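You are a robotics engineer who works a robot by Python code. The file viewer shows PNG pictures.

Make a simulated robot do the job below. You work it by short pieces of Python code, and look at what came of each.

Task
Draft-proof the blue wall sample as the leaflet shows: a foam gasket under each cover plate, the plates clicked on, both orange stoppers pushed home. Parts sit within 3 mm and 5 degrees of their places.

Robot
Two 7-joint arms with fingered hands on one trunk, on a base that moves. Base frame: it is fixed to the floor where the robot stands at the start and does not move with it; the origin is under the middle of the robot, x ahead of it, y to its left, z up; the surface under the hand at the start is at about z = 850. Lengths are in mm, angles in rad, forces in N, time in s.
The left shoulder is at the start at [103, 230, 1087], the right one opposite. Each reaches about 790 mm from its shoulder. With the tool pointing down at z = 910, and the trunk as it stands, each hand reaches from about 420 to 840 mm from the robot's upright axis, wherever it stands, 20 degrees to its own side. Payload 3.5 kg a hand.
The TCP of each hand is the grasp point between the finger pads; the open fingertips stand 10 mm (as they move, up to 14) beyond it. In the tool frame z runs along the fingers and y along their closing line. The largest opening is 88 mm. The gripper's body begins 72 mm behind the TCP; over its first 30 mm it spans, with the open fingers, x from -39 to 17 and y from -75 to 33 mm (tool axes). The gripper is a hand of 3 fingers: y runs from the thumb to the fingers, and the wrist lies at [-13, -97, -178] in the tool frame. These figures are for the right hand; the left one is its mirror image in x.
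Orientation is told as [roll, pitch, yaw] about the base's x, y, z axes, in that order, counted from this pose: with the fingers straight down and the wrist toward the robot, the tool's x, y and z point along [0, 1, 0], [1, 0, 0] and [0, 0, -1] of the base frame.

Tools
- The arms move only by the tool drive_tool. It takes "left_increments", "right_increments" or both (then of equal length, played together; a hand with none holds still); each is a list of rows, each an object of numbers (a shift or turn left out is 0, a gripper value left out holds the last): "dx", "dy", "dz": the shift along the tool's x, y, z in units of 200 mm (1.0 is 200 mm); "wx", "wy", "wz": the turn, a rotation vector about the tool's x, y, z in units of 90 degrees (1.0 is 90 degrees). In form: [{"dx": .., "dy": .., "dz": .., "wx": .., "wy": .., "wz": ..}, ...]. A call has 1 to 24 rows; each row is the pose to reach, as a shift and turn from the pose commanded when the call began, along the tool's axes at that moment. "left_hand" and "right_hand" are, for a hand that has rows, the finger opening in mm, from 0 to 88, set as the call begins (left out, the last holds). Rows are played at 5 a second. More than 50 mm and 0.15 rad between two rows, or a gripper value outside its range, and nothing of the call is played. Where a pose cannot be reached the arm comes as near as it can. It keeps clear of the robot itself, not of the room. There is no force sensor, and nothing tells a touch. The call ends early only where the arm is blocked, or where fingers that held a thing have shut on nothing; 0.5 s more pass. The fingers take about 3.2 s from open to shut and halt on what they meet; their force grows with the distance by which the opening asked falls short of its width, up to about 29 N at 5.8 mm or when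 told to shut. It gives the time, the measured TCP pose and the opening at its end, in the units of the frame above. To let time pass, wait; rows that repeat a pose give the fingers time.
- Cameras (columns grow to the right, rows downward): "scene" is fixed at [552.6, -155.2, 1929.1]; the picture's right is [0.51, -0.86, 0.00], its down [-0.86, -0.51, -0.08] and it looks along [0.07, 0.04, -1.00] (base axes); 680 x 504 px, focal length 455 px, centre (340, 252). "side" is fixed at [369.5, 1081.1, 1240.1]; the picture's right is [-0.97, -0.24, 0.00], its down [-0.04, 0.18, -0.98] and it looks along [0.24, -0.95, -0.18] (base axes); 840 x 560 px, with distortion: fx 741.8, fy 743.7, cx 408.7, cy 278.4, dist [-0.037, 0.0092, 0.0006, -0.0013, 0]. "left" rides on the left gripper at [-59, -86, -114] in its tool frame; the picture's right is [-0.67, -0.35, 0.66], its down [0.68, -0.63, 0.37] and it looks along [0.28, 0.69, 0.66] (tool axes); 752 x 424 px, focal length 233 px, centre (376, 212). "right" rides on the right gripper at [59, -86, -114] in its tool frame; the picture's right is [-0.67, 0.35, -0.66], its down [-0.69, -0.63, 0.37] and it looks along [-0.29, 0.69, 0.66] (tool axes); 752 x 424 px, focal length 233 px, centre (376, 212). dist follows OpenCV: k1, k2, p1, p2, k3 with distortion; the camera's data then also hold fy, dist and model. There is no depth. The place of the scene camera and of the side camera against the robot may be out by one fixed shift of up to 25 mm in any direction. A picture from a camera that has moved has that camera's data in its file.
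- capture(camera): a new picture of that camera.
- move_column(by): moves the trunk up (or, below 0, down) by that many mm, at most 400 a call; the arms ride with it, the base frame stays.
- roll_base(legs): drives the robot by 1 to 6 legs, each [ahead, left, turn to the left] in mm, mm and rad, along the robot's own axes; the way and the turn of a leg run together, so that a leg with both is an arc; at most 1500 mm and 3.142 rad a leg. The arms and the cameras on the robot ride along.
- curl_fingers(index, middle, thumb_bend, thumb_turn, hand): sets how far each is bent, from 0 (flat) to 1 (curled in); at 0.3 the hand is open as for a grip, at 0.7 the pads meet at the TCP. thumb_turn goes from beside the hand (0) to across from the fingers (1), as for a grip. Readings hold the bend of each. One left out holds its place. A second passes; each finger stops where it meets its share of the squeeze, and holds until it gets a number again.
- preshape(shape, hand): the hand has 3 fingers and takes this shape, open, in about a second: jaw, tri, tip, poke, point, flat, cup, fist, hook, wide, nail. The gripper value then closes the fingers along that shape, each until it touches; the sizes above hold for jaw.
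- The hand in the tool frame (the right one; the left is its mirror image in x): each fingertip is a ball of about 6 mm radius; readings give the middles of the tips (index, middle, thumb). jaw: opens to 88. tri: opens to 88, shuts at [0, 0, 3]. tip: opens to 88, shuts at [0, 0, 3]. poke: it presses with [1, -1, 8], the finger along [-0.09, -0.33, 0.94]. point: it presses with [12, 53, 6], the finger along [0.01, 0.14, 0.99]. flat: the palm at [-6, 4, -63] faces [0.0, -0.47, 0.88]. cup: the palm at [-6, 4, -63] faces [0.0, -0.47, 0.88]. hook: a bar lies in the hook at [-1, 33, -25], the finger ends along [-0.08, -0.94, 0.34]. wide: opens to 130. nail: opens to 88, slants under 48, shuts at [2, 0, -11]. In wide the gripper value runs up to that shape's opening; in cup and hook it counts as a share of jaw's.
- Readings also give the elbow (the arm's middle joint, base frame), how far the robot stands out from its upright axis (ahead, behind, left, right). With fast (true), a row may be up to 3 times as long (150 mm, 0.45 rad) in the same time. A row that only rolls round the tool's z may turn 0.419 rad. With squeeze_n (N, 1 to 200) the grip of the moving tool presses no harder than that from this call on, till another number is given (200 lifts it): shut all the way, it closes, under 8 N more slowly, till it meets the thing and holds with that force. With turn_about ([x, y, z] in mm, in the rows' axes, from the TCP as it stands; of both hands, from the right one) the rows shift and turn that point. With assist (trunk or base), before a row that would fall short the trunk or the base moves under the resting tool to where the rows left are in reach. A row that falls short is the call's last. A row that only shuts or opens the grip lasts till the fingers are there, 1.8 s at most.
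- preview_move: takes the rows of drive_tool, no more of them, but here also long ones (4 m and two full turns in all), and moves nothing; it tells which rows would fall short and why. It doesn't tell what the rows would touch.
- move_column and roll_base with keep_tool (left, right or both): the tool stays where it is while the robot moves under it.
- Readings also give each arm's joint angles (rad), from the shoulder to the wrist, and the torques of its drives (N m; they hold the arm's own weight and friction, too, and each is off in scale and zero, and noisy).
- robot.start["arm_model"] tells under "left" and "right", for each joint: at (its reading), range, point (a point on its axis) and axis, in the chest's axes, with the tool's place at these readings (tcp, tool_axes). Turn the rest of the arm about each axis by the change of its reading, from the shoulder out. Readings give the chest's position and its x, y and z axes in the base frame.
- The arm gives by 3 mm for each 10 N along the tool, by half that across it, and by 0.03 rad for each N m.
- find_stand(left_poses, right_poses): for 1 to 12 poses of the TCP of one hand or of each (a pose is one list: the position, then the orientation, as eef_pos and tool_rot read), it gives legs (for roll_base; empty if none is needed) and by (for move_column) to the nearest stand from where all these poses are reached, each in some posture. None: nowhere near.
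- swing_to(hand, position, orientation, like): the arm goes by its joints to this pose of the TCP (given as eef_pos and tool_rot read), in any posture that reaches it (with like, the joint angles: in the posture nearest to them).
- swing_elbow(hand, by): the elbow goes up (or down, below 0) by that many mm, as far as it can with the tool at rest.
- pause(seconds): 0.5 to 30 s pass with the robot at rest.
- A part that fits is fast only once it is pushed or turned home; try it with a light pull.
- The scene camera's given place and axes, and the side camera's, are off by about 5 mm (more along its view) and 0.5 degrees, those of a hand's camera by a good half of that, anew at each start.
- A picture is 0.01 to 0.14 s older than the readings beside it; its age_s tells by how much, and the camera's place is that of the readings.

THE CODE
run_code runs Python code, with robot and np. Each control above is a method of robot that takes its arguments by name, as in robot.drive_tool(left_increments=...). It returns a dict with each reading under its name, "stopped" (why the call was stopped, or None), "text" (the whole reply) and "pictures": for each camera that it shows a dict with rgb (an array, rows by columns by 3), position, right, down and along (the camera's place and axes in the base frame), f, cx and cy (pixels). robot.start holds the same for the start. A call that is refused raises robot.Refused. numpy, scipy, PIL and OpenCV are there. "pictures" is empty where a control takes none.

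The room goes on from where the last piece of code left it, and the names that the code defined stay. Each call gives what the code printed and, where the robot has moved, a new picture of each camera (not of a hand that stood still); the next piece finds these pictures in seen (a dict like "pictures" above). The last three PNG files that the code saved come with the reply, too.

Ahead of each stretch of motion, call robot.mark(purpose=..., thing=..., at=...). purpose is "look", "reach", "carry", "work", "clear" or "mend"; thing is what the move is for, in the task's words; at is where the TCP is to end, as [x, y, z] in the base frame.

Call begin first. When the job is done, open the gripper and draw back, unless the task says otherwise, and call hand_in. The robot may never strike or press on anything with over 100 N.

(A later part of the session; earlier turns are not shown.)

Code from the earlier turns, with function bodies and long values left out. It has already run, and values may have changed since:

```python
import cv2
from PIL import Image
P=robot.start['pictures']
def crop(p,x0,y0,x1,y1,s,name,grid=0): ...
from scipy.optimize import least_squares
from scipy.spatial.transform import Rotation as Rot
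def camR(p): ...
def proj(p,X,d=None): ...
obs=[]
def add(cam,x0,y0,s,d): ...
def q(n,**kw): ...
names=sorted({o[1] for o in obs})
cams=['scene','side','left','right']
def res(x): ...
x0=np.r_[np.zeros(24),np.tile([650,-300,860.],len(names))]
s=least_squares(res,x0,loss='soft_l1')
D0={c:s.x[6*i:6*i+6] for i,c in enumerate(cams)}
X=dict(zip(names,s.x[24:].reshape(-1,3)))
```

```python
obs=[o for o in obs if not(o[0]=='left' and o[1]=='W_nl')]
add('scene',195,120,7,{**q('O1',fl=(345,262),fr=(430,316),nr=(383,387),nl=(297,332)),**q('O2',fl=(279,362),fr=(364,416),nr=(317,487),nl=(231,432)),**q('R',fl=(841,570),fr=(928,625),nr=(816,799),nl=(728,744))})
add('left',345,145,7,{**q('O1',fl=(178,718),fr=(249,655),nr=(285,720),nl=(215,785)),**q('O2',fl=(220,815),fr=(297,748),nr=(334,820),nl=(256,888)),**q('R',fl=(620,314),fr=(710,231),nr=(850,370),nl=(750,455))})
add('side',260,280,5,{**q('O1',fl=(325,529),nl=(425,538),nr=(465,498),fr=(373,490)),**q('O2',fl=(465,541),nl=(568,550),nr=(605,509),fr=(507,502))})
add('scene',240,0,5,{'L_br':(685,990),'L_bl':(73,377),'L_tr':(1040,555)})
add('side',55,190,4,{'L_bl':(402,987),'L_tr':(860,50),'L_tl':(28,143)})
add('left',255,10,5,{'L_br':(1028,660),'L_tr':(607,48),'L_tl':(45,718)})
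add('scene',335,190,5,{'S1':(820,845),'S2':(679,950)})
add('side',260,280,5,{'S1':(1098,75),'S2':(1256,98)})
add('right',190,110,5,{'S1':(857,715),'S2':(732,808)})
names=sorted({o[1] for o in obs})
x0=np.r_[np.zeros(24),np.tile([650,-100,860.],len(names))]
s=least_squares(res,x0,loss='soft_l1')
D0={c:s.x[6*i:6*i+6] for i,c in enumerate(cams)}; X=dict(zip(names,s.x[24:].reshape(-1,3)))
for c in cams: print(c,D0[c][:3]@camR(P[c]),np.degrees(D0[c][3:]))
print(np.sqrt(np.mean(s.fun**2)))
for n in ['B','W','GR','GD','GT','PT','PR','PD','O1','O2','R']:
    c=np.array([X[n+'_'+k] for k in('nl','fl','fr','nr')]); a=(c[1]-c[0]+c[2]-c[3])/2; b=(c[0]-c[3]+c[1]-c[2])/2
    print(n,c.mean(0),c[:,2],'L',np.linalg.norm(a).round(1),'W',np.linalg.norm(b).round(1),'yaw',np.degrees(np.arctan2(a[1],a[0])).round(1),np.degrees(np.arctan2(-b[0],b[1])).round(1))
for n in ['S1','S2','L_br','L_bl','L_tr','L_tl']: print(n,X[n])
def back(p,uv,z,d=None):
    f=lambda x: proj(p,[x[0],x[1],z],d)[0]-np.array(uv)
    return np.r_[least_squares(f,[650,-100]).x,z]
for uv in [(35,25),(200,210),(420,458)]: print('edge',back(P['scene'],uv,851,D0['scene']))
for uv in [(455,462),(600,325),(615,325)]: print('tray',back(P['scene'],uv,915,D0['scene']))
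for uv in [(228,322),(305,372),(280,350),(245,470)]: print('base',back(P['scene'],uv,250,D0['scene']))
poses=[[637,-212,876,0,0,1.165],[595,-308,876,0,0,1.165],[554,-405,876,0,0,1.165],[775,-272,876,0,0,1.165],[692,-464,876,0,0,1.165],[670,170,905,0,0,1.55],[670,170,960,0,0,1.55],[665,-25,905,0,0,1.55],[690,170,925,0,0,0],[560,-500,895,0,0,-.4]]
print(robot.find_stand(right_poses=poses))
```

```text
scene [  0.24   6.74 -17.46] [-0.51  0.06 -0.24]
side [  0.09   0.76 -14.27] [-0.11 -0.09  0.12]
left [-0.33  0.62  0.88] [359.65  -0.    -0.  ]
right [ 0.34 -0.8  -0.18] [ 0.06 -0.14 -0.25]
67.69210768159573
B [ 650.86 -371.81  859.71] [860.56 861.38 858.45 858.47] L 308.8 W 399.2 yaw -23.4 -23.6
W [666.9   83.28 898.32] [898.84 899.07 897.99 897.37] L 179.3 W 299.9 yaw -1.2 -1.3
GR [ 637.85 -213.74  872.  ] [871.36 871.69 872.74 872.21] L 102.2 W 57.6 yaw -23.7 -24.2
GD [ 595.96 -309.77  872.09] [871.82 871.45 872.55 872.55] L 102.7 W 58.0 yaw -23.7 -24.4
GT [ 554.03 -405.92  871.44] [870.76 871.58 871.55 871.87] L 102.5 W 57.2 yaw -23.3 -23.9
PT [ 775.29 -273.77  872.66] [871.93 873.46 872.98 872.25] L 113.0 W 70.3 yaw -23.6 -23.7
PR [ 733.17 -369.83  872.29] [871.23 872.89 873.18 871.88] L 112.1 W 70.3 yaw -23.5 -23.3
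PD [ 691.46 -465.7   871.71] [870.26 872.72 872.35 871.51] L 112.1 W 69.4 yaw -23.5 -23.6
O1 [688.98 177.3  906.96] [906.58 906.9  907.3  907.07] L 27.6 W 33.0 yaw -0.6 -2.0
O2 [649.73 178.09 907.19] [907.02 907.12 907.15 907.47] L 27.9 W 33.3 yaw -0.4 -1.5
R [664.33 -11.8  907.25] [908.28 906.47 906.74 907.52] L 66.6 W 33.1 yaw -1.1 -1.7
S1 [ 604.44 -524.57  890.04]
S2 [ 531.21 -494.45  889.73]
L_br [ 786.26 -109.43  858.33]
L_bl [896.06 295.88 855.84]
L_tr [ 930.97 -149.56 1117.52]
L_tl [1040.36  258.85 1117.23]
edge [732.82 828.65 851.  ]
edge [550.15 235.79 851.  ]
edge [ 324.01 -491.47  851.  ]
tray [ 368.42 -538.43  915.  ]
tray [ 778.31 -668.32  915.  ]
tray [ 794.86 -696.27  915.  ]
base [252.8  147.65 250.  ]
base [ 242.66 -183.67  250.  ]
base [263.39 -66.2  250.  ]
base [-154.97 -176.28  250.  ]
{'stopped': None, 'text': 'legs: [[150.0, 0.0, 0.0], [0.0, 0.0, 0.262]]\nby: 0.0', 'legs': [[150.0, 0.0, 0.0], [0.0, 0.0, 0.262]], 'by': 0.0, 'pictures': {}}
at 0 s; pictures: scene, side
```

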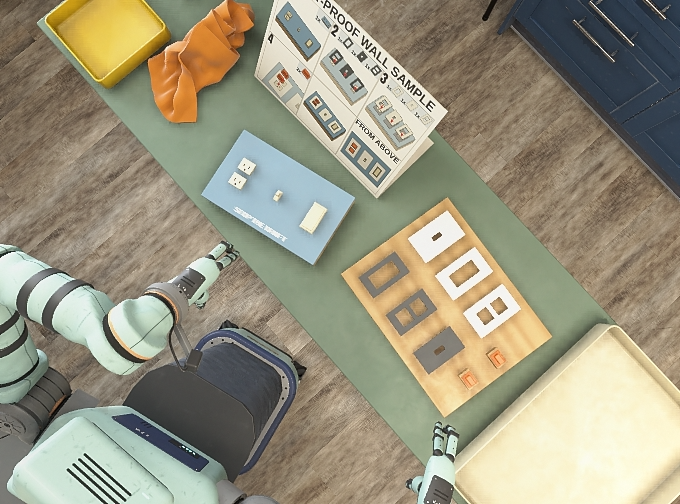

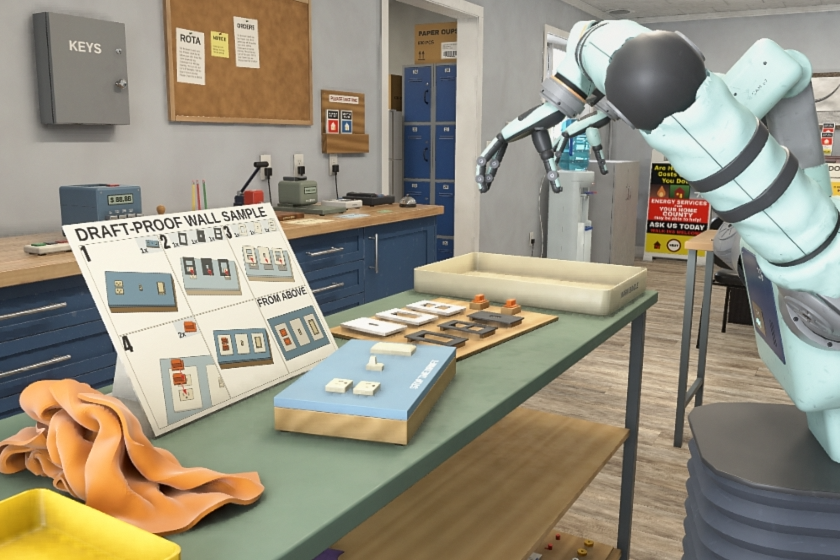

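```python
x0=s.x.copy(); x0[:24]=0
s=least_squares(res,x0,loss='soft_l1',x_scale=np.r_[np.tile([1,1,1,.002,.002,.002],4),np.ones(len(x0)-24)])
D0={c:s.x[6*i:6*i+6] for i,c in enumerate(cams)}; X=dict(zip(names,s.x[24:].reshape(-1,3)))
for c in cams: print(c,D0[c][:3]@camR(P[c]),np.degrees(D0[c][3:]))
print(np.sqrt(np.mean(s.fun**2)))
for n in ['B','W','GR','GD','GT','PT','PR','PD','O1','O2','R']:
    c=np.array([X[n+'_'+k] for k in('nl','fl','fr','nr')]); a=(c[1]-c[0]+c[2]-c[3])/2; b=(c[0]-c[3]+c[1]-c[2])/2
    print(n,c.mean(0),c[:,2],'L',np.linalg.norm(a).round(1),'W',np.linalg.norm(b).round(1),'yaw',np.degrees(np.arctan2(a[1],a[0])).round(1),np.degrees(np.arctan2(-b[0],b[1])).round(1))
R0=np.array([[0,1,0],[1,0,0],[0,0,-1.]]).T
def toolR(rpy): return Rot.from_euler('xyz',rpy).as_matrix()@R0
AM=robot.start['arm_model']
def fk(qq,hand='right'):
    m=AM[hand]; R=np.eye(3); t=np.zeros(3); pts=[]
    for i in range(7):
        a=np.array(m['axis'][i]); p=np.array(m['point'][i]); pts.append(R@p+t)
        Ri=Rot.from_rotvec(a/np.linalg.norm(a)*(qq[i]-m['at'][i])).as_matrix()
        t=t+R@(p-Ri@p); R=R@Ri
    return R@np.array(m['tcp'])+t,R@np.array(m['tool_axes']).T,pts
C0=np.array(robot.start['chest position']); CA=np.array(robot.start['chest axes']).T
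def ik(pos,rpy,stand,q0,hand='right',dz=0):
    Rz=Rot.from_euler('z',stand[2]).as_matrix(); c=Rz@C0+[stand[0],stand[1],dz]; A=Rz@CA
    p=A.T@(np.array(pos)-c); R=A.T@toolR(rpy); rg=np.array(AM[hand]['range']); mid=rg.mean(1); hw=(rg[:,1]-rg[:,0])/2
    def f(qq):
        a,b,_=fk(qq,hand); return np.r_[a-p,200*Rot.from_matrix(b@R.T).as_rotvec(),1.0*((qq-mid)/hw)**3,0.3*(qq-q0)]
    r=least_squares(f,np.clip(q0,rg[:,0]+.02,rg[:,1]-.02),bounds=(rg[:,0],rg[:,1]),max_nfev=60)
    return r.x,np.linalg.norm(r.fun[:6]),A@fk(r.x,hand)[2][3]+c
for st in [(130,30,0),(150,60,0),(170,100,-0.1),(150,40,0.15)]:
    print(st); qq=np.array(AM['right']['at'])
    for p in poses:
        qq,e,el=ik(p[:3],p[3:],st,qq); print('  ',p[:3],p[5],qq,round(e,1),el.round())
```

```text
scene [  1.25   7.14 -17.47] [-0.43  0.15 -0.07]
side [ -3.95   2.03 -13.76] [-0.05  0.06  0.32]
left [-0.51  0.45  1.25] [-0.04 -0.04  0.04]
right [ 0.61 -0.7  -0.55] [ 0.04 -0.01 -0.11]
0.7359066908063698
B [ 650.67 -370.93  858.25] [859.39 859.16 856.75 857.69] L 309.2 W 399.6 yaw -23.3 -23.4
W [665.32  84.69 897.13] [897.98 897.7  896.45 896.38] L 179.5 W 300.3 yaw -1.0 -1.1
GR [ 637.12 -212.76  870.72] [870.21 870.22 871.33 871.13] L 102.3 W 57.6 yaw -23.5 -24.0
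GD [ 595.47 -308.99  870.93] [870.78 870.09 871.24 871.6 ] L 102.8 W 58.0 yaw -23.5 -24.2
GT [ 553.81 -405.31  870.34] [869.79 870.32 870.32 870.94] L 102.6 W 57.3 yaw -23.1 -23.7
PT [ 774.91 -272.38  870.91] [870.34 871.51 871.09 870.71] L 113.1 W 70.4 yaw -23.4 -23.5
PR [ 733.07 -368.66  870.63] [869.73 871.03 871.36 870.42] L 112.3 W 70.4 yaw -23.3 -23.1
PD [ 691.6  -464.77  870.15] [868.83 870.98 870.66 870.15] L 112.2 W 69.5 yaw -23.4 -23.4
O1 [687.13 178.9  905.77] [905.44 905.67 906.07 905.91] L 27.6 W 33.1 yaw -0.4 -1.9
O2 [647.84 179.57 906.12] [906.   906.01 906.03 906.44] L 28.0 W 33.3 yaw -0.2 -1.4
R [663.03 -10.53 906.12] [907.27 905.21 905.47 906.52] L 66.7 W 33.2 yaw -0.9 -1.6
(130, 30, 0)
   [637, -212, 876] 1.165 [ 0.93  1.31 -0.54  1.87  2.13 -1.35 -0.13] 0.0 [ 376. -467. 1016.]
   [595, -308, 876] 1.165 [ 0.47  1.37 -0.06  1.86  2.3  -1.53 -0.3 ] 0.0 [ 301. -494. 1002.]
   [554, -405, 876] 1.165 [ 0.14  1.34  0.32  1.72  2.46 -1.77 -0.46] 0.0 [ 247. -503.  992.]
   [775, -272, 876] 1.165 [ 1.19  0.87 -0.33  1.02  2.07 -1.85 -0.39] 0.0 [ 470. -374.  984.]
   [692, -464, 876] 1.165 [ 1.    1.12 -0.08  0.83  2.31 -2.17 -0.61] 0.0 [ 409. -441.  998.]
   [670, 170, 905] 1.55 [ 1.56  0.22 -0.77  1.15  1.84 -1.58 -0.  ] 0.0 [ 526. -155. 1003.]
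   [670, 170, 960] 1.55 [ 1.68  0.25 -0.76  1.12  1.95 -1.64  0.06] 0.0 [ 532. -153. 1040.]
   [665, -25, 905] 1.55 [ 1.32  0.75 -0.69  1.6   2.11 -1.67 -0.05] 0.0 [ 498. -327.  987.]
   [690, 170, 925] 0 [ 1.9   0.23 -1.26  1.27  1.55 -1.83  2.03] 0.0 [ 527. -122. 1094.]
   [560, -500, 895] -0.4 [ 1.29  2.18 -1.42  2.04  1.51 -0.74  1.08] 0.0 [ 202. -481. 1185.]
(150, 60, 0)
   [637, -212, 876] 1.165 [ 0.78  1.38 -0.42  1.91  2.19 -1.34 -0.2 ] 0.0 [ 365. -453. 1021.]
   [595, -308, 876] 1.165 [ 0.31  1.36  0.12  1.85  2.35 -1.6  -0.35] 0.0 [ 295. -470.  997.]
   [554, -405, 876] 1.165 [ 0.03  1.33  0.44  1.68  2.52 -1.84 -0.52] 0.0 [ 248. -474.  994.]
   [775, -272, 876] 1.165 [ 1.15  1.01 -0.42  1.09  2.2  -1.78 -0.44] 0.0 [ 467. -375.  994.]
   [692, -464, 876] 1.165 [ 0.97  1.17 -0.07  0.78  2.37 -2.21 -0.66] 0.0 [ 418. -421. 1004.]
   [670, 170, 905] 1.55 [ 1.51  0.34 -0.81  1.36  1.87 -1.57  0.09] 0.0 [ 548. -166.  995.]
   [670, 170, 960] 1.55 [ 1.62  0.37 -0.79  1.34  1.99 -1.63  0.15] 0.0 [ 555. -163. 1033.]
   [665, -25, 905] 1.55 [ 1.27  0.86 -0.68  1.72  2.16 -1.64 -0.05] 0.0 [ 501. -331.  991.]
   [690, 170, 925] 0 [ 1.9   0.35 -1.3   1.48  1.61 -1.87  2.14] 0.0 [ 554. -127. 1103.]
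   [560, -500, 895] -0.4 [ 1.39  2.23 -1.56  1.99  1.59 -0.68  0.89] 0.0 [ 202. -449. 1184.]
(170, 100, -0.1)
   [637, -212, 876] 1.165 [ 0.85  1.32 -0.45  1.84  2.24 -1.44 -0.26] 0.0 [ 352. -424. 1011.]
   [595, -308, 876] 1.165 [ 0.47  1.35 -0.02  1.76  2.4  -1.68 -0.42] 0.0 [ 289. -438.  996.]
   [554, -405, 876] 1.165 [ 0.25  1.36  0.24  1.55  2.57 -1.91 -0.58] 0.0 [ 251. -442.  998.]
   [775, -272, 876] 1.165 [ 1.21  0.86 -0.29  0.96  2.13 -1.96 -0.46] 0.0 [ 471. -332.  985.]
   [692, -464, 876] 1.165 [ 1.29  1.02  0.03  0.38  2.07 -2.35 -0.83] 0.0 [ 453. -366. 1037.]
   [670, 170, 905] 1.55 [ 1.46  0.29 -0.75  1.43  1.88 -1.67  0.1 ] 0.0 [ 539. -154.  979.]
   [670, 170, 960] 1.55 [ 1.61  0.36 -0.79  1.41  2.02 -1.66  0.14] 0.0 [ 550. -159. 1028.]
   [665, -25, 905] 1.55 [ 1.28  0.84 -0.69  1.72  2.21 -1.68 -0.11] 0.0 [ 485. -317.  990.]
   [690, 170, 925] 0 [ 1.93  0.36 -1.32  1.58  1.61 -1.83  2.14] 0.0 [ 552. -127. 1110.]
   [560, -500, 895] -0.4 [ 1.4   2.12 -1.53  1.87  1.71 -0.68  0.71] 0.0 [ 201. -423. 1173.]
(150, 40, 0.15)
   [637, -212, 876] 1.165 [ 0.32  1.55 -0.05  2.03  2.2  -1.2  -0.22] 0.0 [ 373. -468. 1048.]
   [595, -308, 876] 1.165 [-0.12  1.31  0.53  1.96  2.34 -1.6  -0.31] 0.0 [ 298. -478.  993.]
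   [554, -405, 876] 1.165 [-0.32  1.21  0.79  1.79  2.52 -1.86 -0.48] 0.0 [ 249. -478.  985.]
   [775, -272, 876] 1.165 [ 0.86  1.17 -0.21  1.3   2.22 -1.75 -0.36] 0.0 [ 472. -402.  985.]
   [692, -464, 876] 1.165 [ 0.53  1.31  0.22  1.01  2.47 -2.13 -0.61] 0.0 [ 407. -447.  995.]
   [670, 170, 905] 1.55 [ 1.41  0.48 -0.74  1.52  1.83 -1.61  0.22] 0.0 [ 577. -175.  980.]
   [670, 170, 960] 1.55 [ 1.55  0.54 -0.77  1.5   1.96 -1.63  0.27] 0.0 [ 588. -175. 1026.]
   [665, -25, 905] 1.55 [ 1.14  1.05 -0.6   1.87  2.14 -1.57  0.01] 0.0 [ 524. -350.  995.]
   [690, 170, 925] 0 [ 1.93  0.51 -1.39  1.61  1.68 -1.87  2.28] 0.0 [ 585. -129. 1124.]
   [560, -500, 895] -0.4 [ 1.29  2.46 -1.64  2.08  1.58 -0.53  0.85] 0.0 [ 217. -433. 1211.]
at 0 s; pictures: none, as the robot has not moved
```

```python
robot.mark(purpose='reach',thing='foam gasket',at=[563,-292,1171])
r=robot.roll_base(legs=[[132,60,0.09]])
print(r['text']); last=r
```

```text
t: 1.9
left_eef_pos: [586.6, 145.5, 1163.7]
left_tool_rot: [0.002, 0.0, 0.091]
left_gripper_width: 87.9
left_shape: jaw
left_bend: [0.3, 0.3, 0.3, 0.97]
left_fingertips: [[-5.4, 48.8, 2.5], [9.3, 49.5, 2.6], [0.2, -49.8, 0.6]]
left_joint angles: [2.464, 0.97, -1.344, 1.813, 2.328, -1.97, 2.037]
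left_joint torques: [9.73, 3.0, 4.11, -2.82, -0.38, 0.02, -0.07]
left_elbow: [407.5, 420.4, 1281.4]
right_eef_pos: [558.9, -289.9, 1171.5]
right_tool_rot: [0.003, 0.002, 0.09]
right_gripper_width: 87.6
right_shape: jaw
right_bend: [0.3, 0.3, 0.3, 0.97]
right_fingertips: [[5.4, 48.7, 1.9], [-9.6, 49.9, 2.8], [0.2, -49.9, 0.8]]
right_joint angles: [0.962, 2.515, -0.375, 1.895, 2.723, -1.332, 0.572]
right_joint torques: [2.78, 4.49, 5.02, -3.07, -0.19, 0.2, 0.0]
right_elbow: [190.9, -371.4, 1271.9]
trunk travel left (down, up): [-149.0, 305.0]
robot x, y, heading: [125.3, 66.5, 0.094]
stands out: [529.0, 264.0, 382.0, 510.0]
chest position: [173.9, 69.0, 1065.2]
chest axes: [[0.9653, 0.0876, -0.2458], [-0.0902, 0.9959, 0.0009], [0.2449, 0.0213, 0.9693]]
at 2 s; pictures: scene, right, left, side
```

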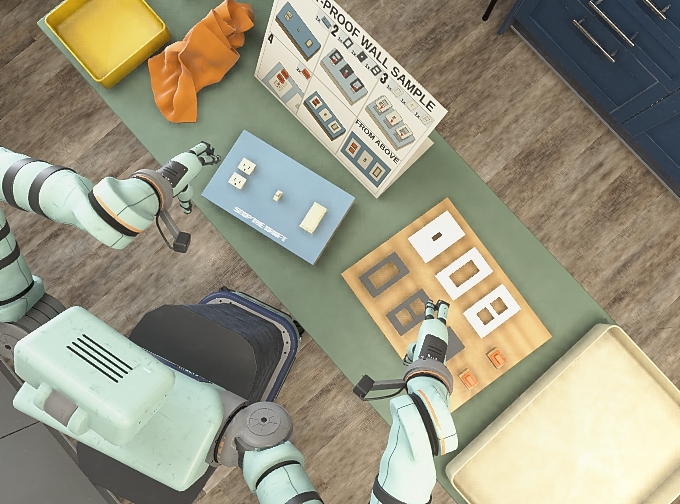

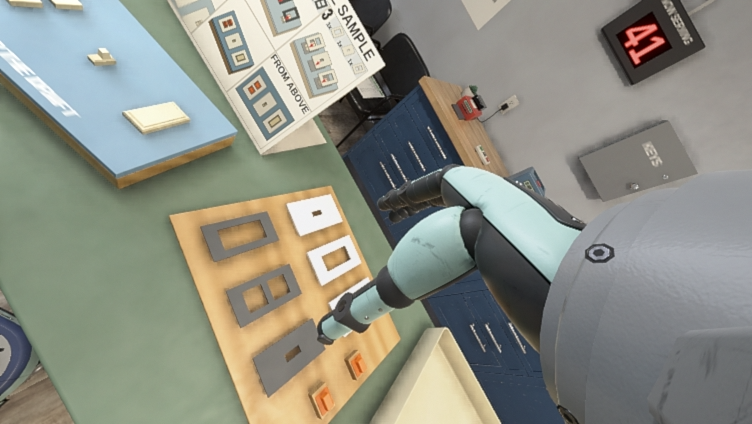

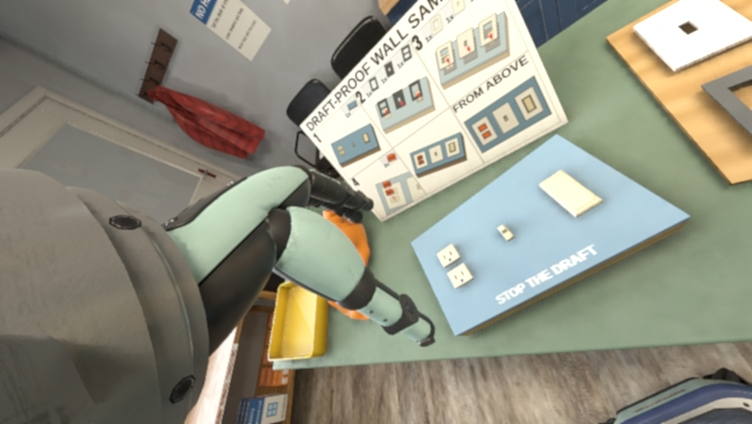

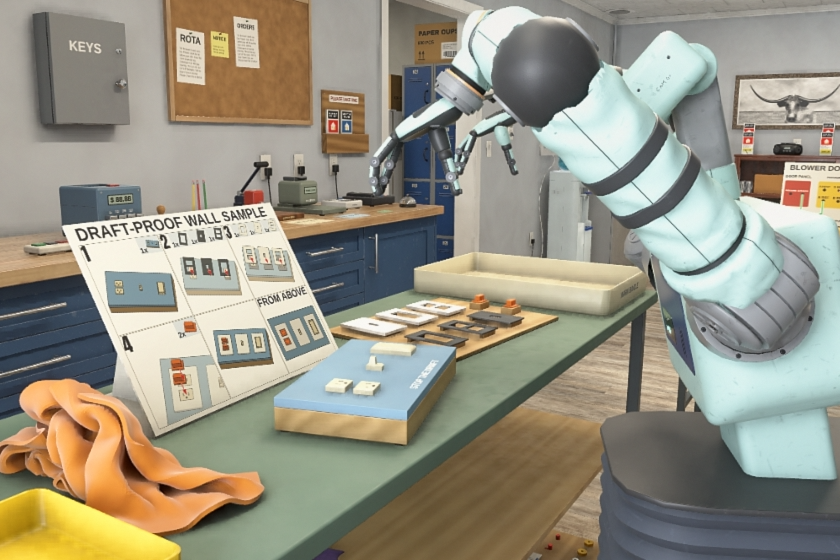

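```python
from scipy.spatial.transform import Slerp
from scipy.interpolate import PchipInterpolator
LOG=[]
def keep(tag,pics,r): LOG.append(dict(tag=tag,pics=dict(pics),r={k:v for k,v in r.items() if k!='pictures'}))
keep('stand',seen,last)
CMD={h:(np.array(last[h+'_eef_pos']),toolR(last[h+'_tool_rot'])) for h in('left','right')}
def rows_of(hand,path):
    p0,Rc=CMD[hand]; rows=[]
    for p,R in path:
        d=Rc.T@(p-p0)/200; w=Rot.from_matrix(Rc.T@R).as_rotvec()/(np.pi/2)
        rows.append(dict(dx=float(d[0]),dy=float(d[1]),dz=float(d[2]),wx=float(w[0]),wy=float(w[1]),wz=float(w[2])))
    return rows
def mkpath(hand,pts,rpy=None,n=10,rspan=(0,1)):
    p0,Rc=CMD[hand]; R1=Rc if rpy is None else (toolR(rpy) if np.ndim(rpy)==1 else rpy)
    W=np.array([p0]+[np.array(p,float) for p in pts]); L=np.r_[0,np.cumsum(np.linalg.norm(np.diff(W,axis=0),axis=1)**0.75+1e-6)]; L/=L[-1]
    f=PchipInterpolator(L,W); sl=Slerp([0,1],Rot.from_matrix([Rc,R1])); out=[]
    for i in range(1,n+1):
        t=i/n; u=0.35*t+0.65*(3*t*t-2*t**3); u=min(u,1)
        out.append((f(u),sl(np.clip((u-rspan[0])/(rspan[1]-rspan[0]),0,1)).as_matrix()))
    return out
def show(r,h='right'):
    print('t',r['t'],'stop',r['stopped'],'pos',r[h+'_eef_pos'],'cmd',CMD[h][0],'rot',r[h+'_tool_rot'],'w',r[h+'_gripper_width'],'tips',r[h+'_fingertips'])
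    print('   q',r[h+'_joint angles'],'tau',r[h+'_joint torques'],'elbow',r[h+'_elbow'],'chest',r['chest position'])
def play(path,w=None,tag='',**kw):
    global last
    a=dict(right_increments=rows_of('right',path),**kw)
    if w is not None: a['right_hand']=w
    r=robot.drive_tool(**a); last=r
    if r['stopped']: print(r['text']); CMD['right']=(np.array(r['right_eef_pos']),toolR(r['right_tool_rot']))
    else: CMD['right']=path[-1]
    show(r); keep(tag,r['pictures'],r); return r
def go(pts,rpy=None,n=10,w=None,tag='',rspan=(0,1),hold=0,**kw):
    path=mkpath('right',pts,rpy,n,rspan); return play(path+[path[-1]]*hold,w,tag,**kw)
YB=np.radians(90-23.4)
pl=mkpath('left',[[590,400,1115]],[0,0,-0.4],14); pr=mkpath('right',[[625,-228,1040],[637,-213,950]],[0,0,YB],14)
pv=robot.preview_move(left_increments=rows_of('left',pl),right_increments=rows_of('right',pr)); print(pv['text'])
```

```text
every row is in reach
left fingertips at the last pose, as now bent (base frame): [[632.0, 378.0, 1114.0], [639.0, 390.0, 1113.0], [543.0, 421.0, 1115.0]]
right fingertips at the last pose, as now bent (base frame): [[652.0, -167.0, 949.0], [665.0, -171.0, 948.0], [617.0, -260.0, 951.0]]
at 2 s; pictures: scene, side
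```

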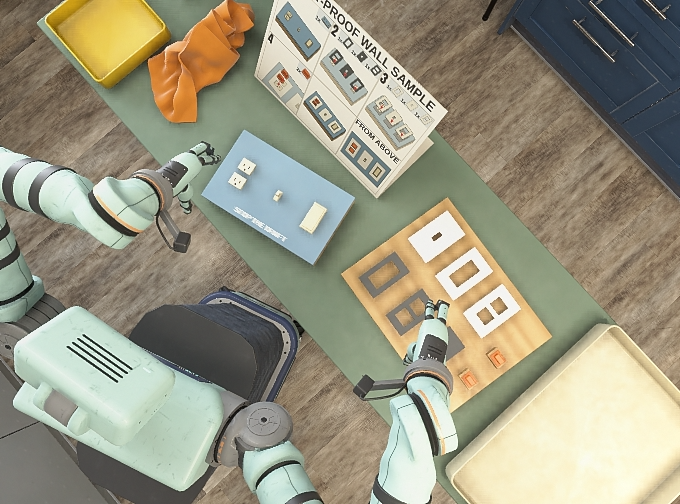

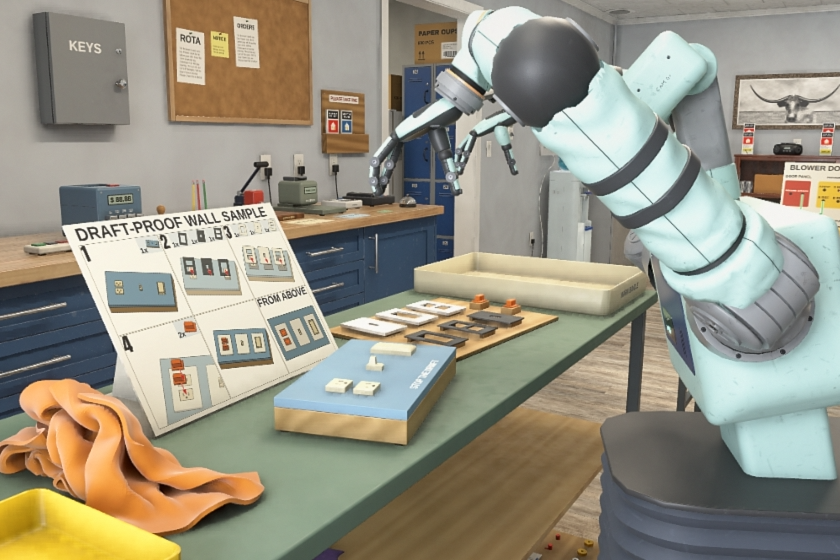

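```python
robot.mark(purpose='reach',thing='foam gasket for the rocker switch',at=[637,-213,950])
r=robot.drive_tool(left_increments=rows_of('left',pl),right_increments=rows_of('right',pr),right_hand=72); last=r
CMD['left']=pl[-1]; CMD['right']=pr[-1]; show(r); show(r,'left'); keep('overGR',r['pictures'],r)
```

```text
t 5.8 stop None pos [638.3, -212.9, 951.1] cmd [ 637. -213.  950.] rot [0.0, 0.001, 1.164] w 73.9 tips [[5.2, 41.9, 4.4], [-8.7, 42.2, 2.8], [0.3, -43.2, 3.7]]
   q [0.819, 1.655, -0.384, 1.869, 2.459, -1.353, -0.246] tau [9.06, 7.09, 8.28, -0.66, 0.23, 0.17, -0.01] elbow [357.4, -440.2, 1094.4] chest [174.4, 68.7, 1065.5]
t 5.8 stop None pos [589.0, 400.2, 1115.4] cmd [ 590.  400. 1115.] rot [0.0, -0.001, -0.397] w 87.9 tips [[-5.4, 48.8, 2.5], [9.3, 49.5, 2.6], [0.2, -49.8, 0.6]]
   q [1.834, 1.717, -0.99, 1.894, 2.363, -1.583, 0.705] tau [7.74, 2.91, 5.15, -1.76, 0.0, 0.26, -0.13] elbow [277.9, 583.2, 1174.1] chest [174.4, 68.7, 1065.5]
at 6 s; pictures: scene, right, left, side
```

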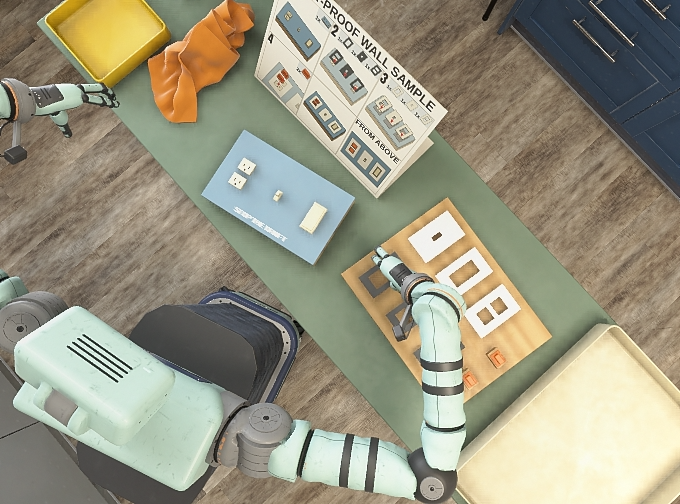

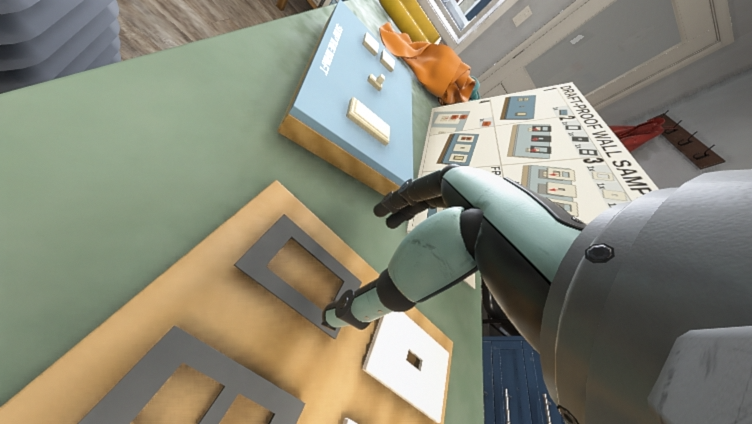

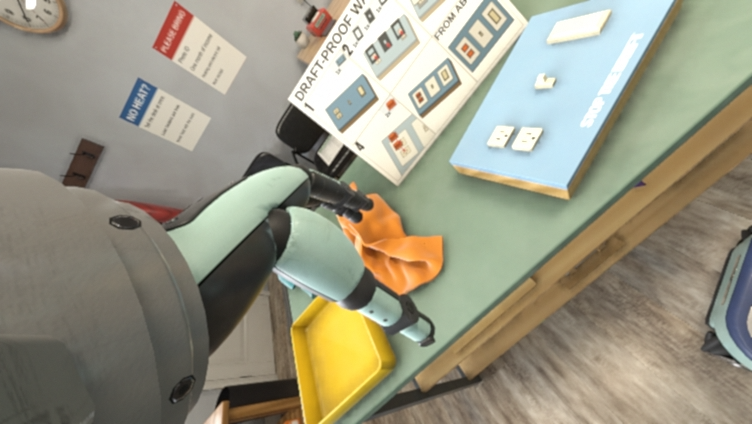

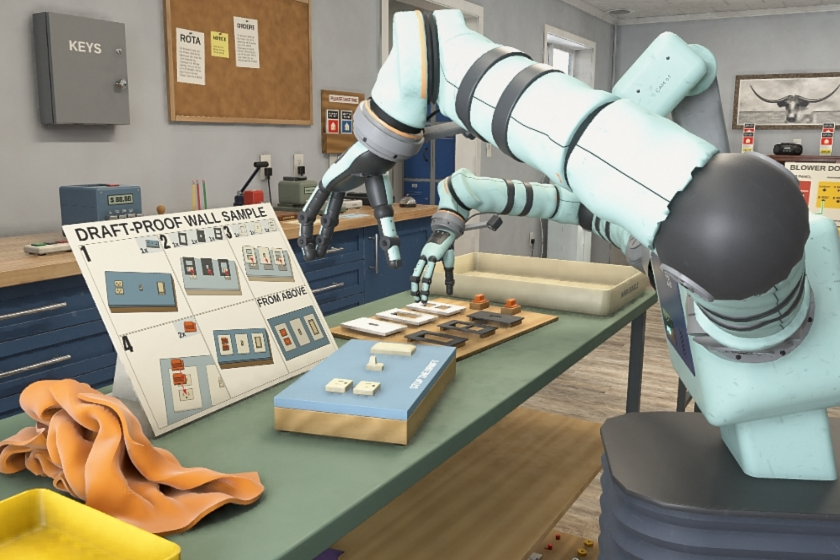

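```python
def rect(c,L,W,yaw,off=(0,0)):
    a=np.array([np.cos(yaw),np.sin(yaw),0]); b=np.array([-np.sin(yaw),np.cos(yaw),0]); c=np.array(c,float)+a*off[0]+b*off[1]
    return np.array([c-a*L/2+b*W/2,c+a*L/2+b*W/2,c+a*L/2-b*W/2,c-a*L/2-b*W/2])
def ov(p,box,s,name,polys=(),pts=(),d=None,balls=(),gain=None):
    x0,y0,x1,y1=box; im=p['rgb'][y0:y1,x0:x1]
    if gain: im=(255*(im/255.)**gain).astype(np.uint8)
    c=cv2.resize(im,None,fx=s,fy=s,interpolation=cv2.INTER_CUBIC).copy()
    cols=[(255,0,0),(0,200,0),(0,0,255),(255,0,255),(0,200,200)]
    for i,po in enumerate(polys):
        u=(proj(p,po,d)-[x0,y0])*s-0.5
        if np.abs(u).max()<1e5: cv2.polylines(c,[np.round(u*16).astype(np.int32)],True,cols[i%5],1,cv2.LINE_AA,4)
    for u in pts:
        u=(np.array(u)-[x0,y0])*s-0.5; cv2.circle(c,(int(round(u[0])),int(round(u[1]))),1,(255,255,0),-1)
    for b,rad in balls:
        v=b-p['position']; v/=np.linalg.norm(v); e1=np.cross(v,[0,0,1]); e1/=np.linalg.norm(e1); e2=np.cross(v,e1); t=np.linspace(0,6.283,40)[:,None]
        u=(proj(p,b+rad*(np.cos(t)*e1+np.sin(t)*e2),d)-[x0,y0])*s-0.5
        cv2.polylines(c,[np.round(u*16).astype(np.int32)],True,(255,255,0),1,cv2.LINE_AA,4)
    if name: Image.fromarray(c).save(name)
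    return c
def tips(r,h='right'): return np.array(r[h+'_eef_pos'])+np.array(r[h+'_fingertips'])@toolR(r[h+'_tool_rot']).T
pol=[np.array([X[n+'_'+k] for k in('nl','fl','fr','nr')]) for n in ['B','W','GR','GD','PT','R','O1','O2']]
p=last['pictures']['right']
ov(p,(220,170,460,380),5,'a.png',pol,balls=[(t,6) for t in tips(last)])
ov(p,(270,0,440,200),5,'b.png',pol)
ov(last['pictures']['side'],(380,240,490,360),9,'c.png',pol,balls=[(t,6) for t in tips(last)],d=D0['side'])
Rt=toolR(last['right_tool_rot']); print(Rt.T@(p['position']-last['right_eef_pos']), (camR(p)@Rt).round(4).tolist())
```

```text
Traceback (most recent call last):
  File "code10", line 23, in <module>
    p=last['pictures']['right']
      ~~~~~~~~~~~~~~~~^^^^^^^^^
KeyError: 'right'
at 6 s; pictures: none, as the robot has not moved
```

```python
print(last['pictures'].keys(), seen.keys())
LOG[-1]['pics']=dict(seen)
p=seen['right']
ov(p,(220,170,460,380),5,'a.png',pol,balls=[(t,6) for t in tips(last)])
ov(p,(270,0,440,200),5,'b.png',pol)
ov(seen['side'],(380,240,490,360),9,'c.png',pol,balls=[(t,6) for t in tips(last)],d=D0['side'])
Rt=toolR(last['right_tool_rot']); print(Rt.T@(p['position']-last['right_eef_pos']), (camR(p)@Rt).round(4).tolist())
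c=robot.capture(camera='right'); print(c.keys(), c['text']); print({k:v for k,v in c['pictures']['right'].items() if k!='rgb'},{k:v for k,v in p.items() if k!='rgb'}); print(np.abs(c['pictures']['right']['rgb'].astype(float)-p['rgb']).mean())
```

```text
dict_keys([]) dict_keys(['scene', 'right', 'left', 'side'])
[  60.22  -87.04 -114.21] [[-0.6696, 0.3507, -0.6547], [-0.6861, -0.6297, 0.3645], [-0.2844, 0.6932, 0.6622]]
dict_keys(['stopped', 'text', 'taken', 'pictures']) taken
{'position': array([ 548.6, -268.9, 1065.4]), 'right': array([0.75, 0.06, 0.65]), 'down': array([ 0.38, -0.85, -0.36]), 'along': array([ 0.54,  0.52, -0.66]), 'f': 232.6, 'cx': 376.0, 'cy': 212.0, 'age_s': 0.028} {'position': array([ 548.6, -268.9, 1065.4]), 'right': array([0.75, 0.06, 0.65]), 'down': array([ 0.38, -0.85, -0.36]), 'along': array([ 0.54,  0.52, -0.66]), 'f': 232.6, 'cx': 376.0, 'cy': 212.0, 'age_s': 0.028}
2.5236925849725678
at 6 s; pictures: a.png, b.png, c.png
```

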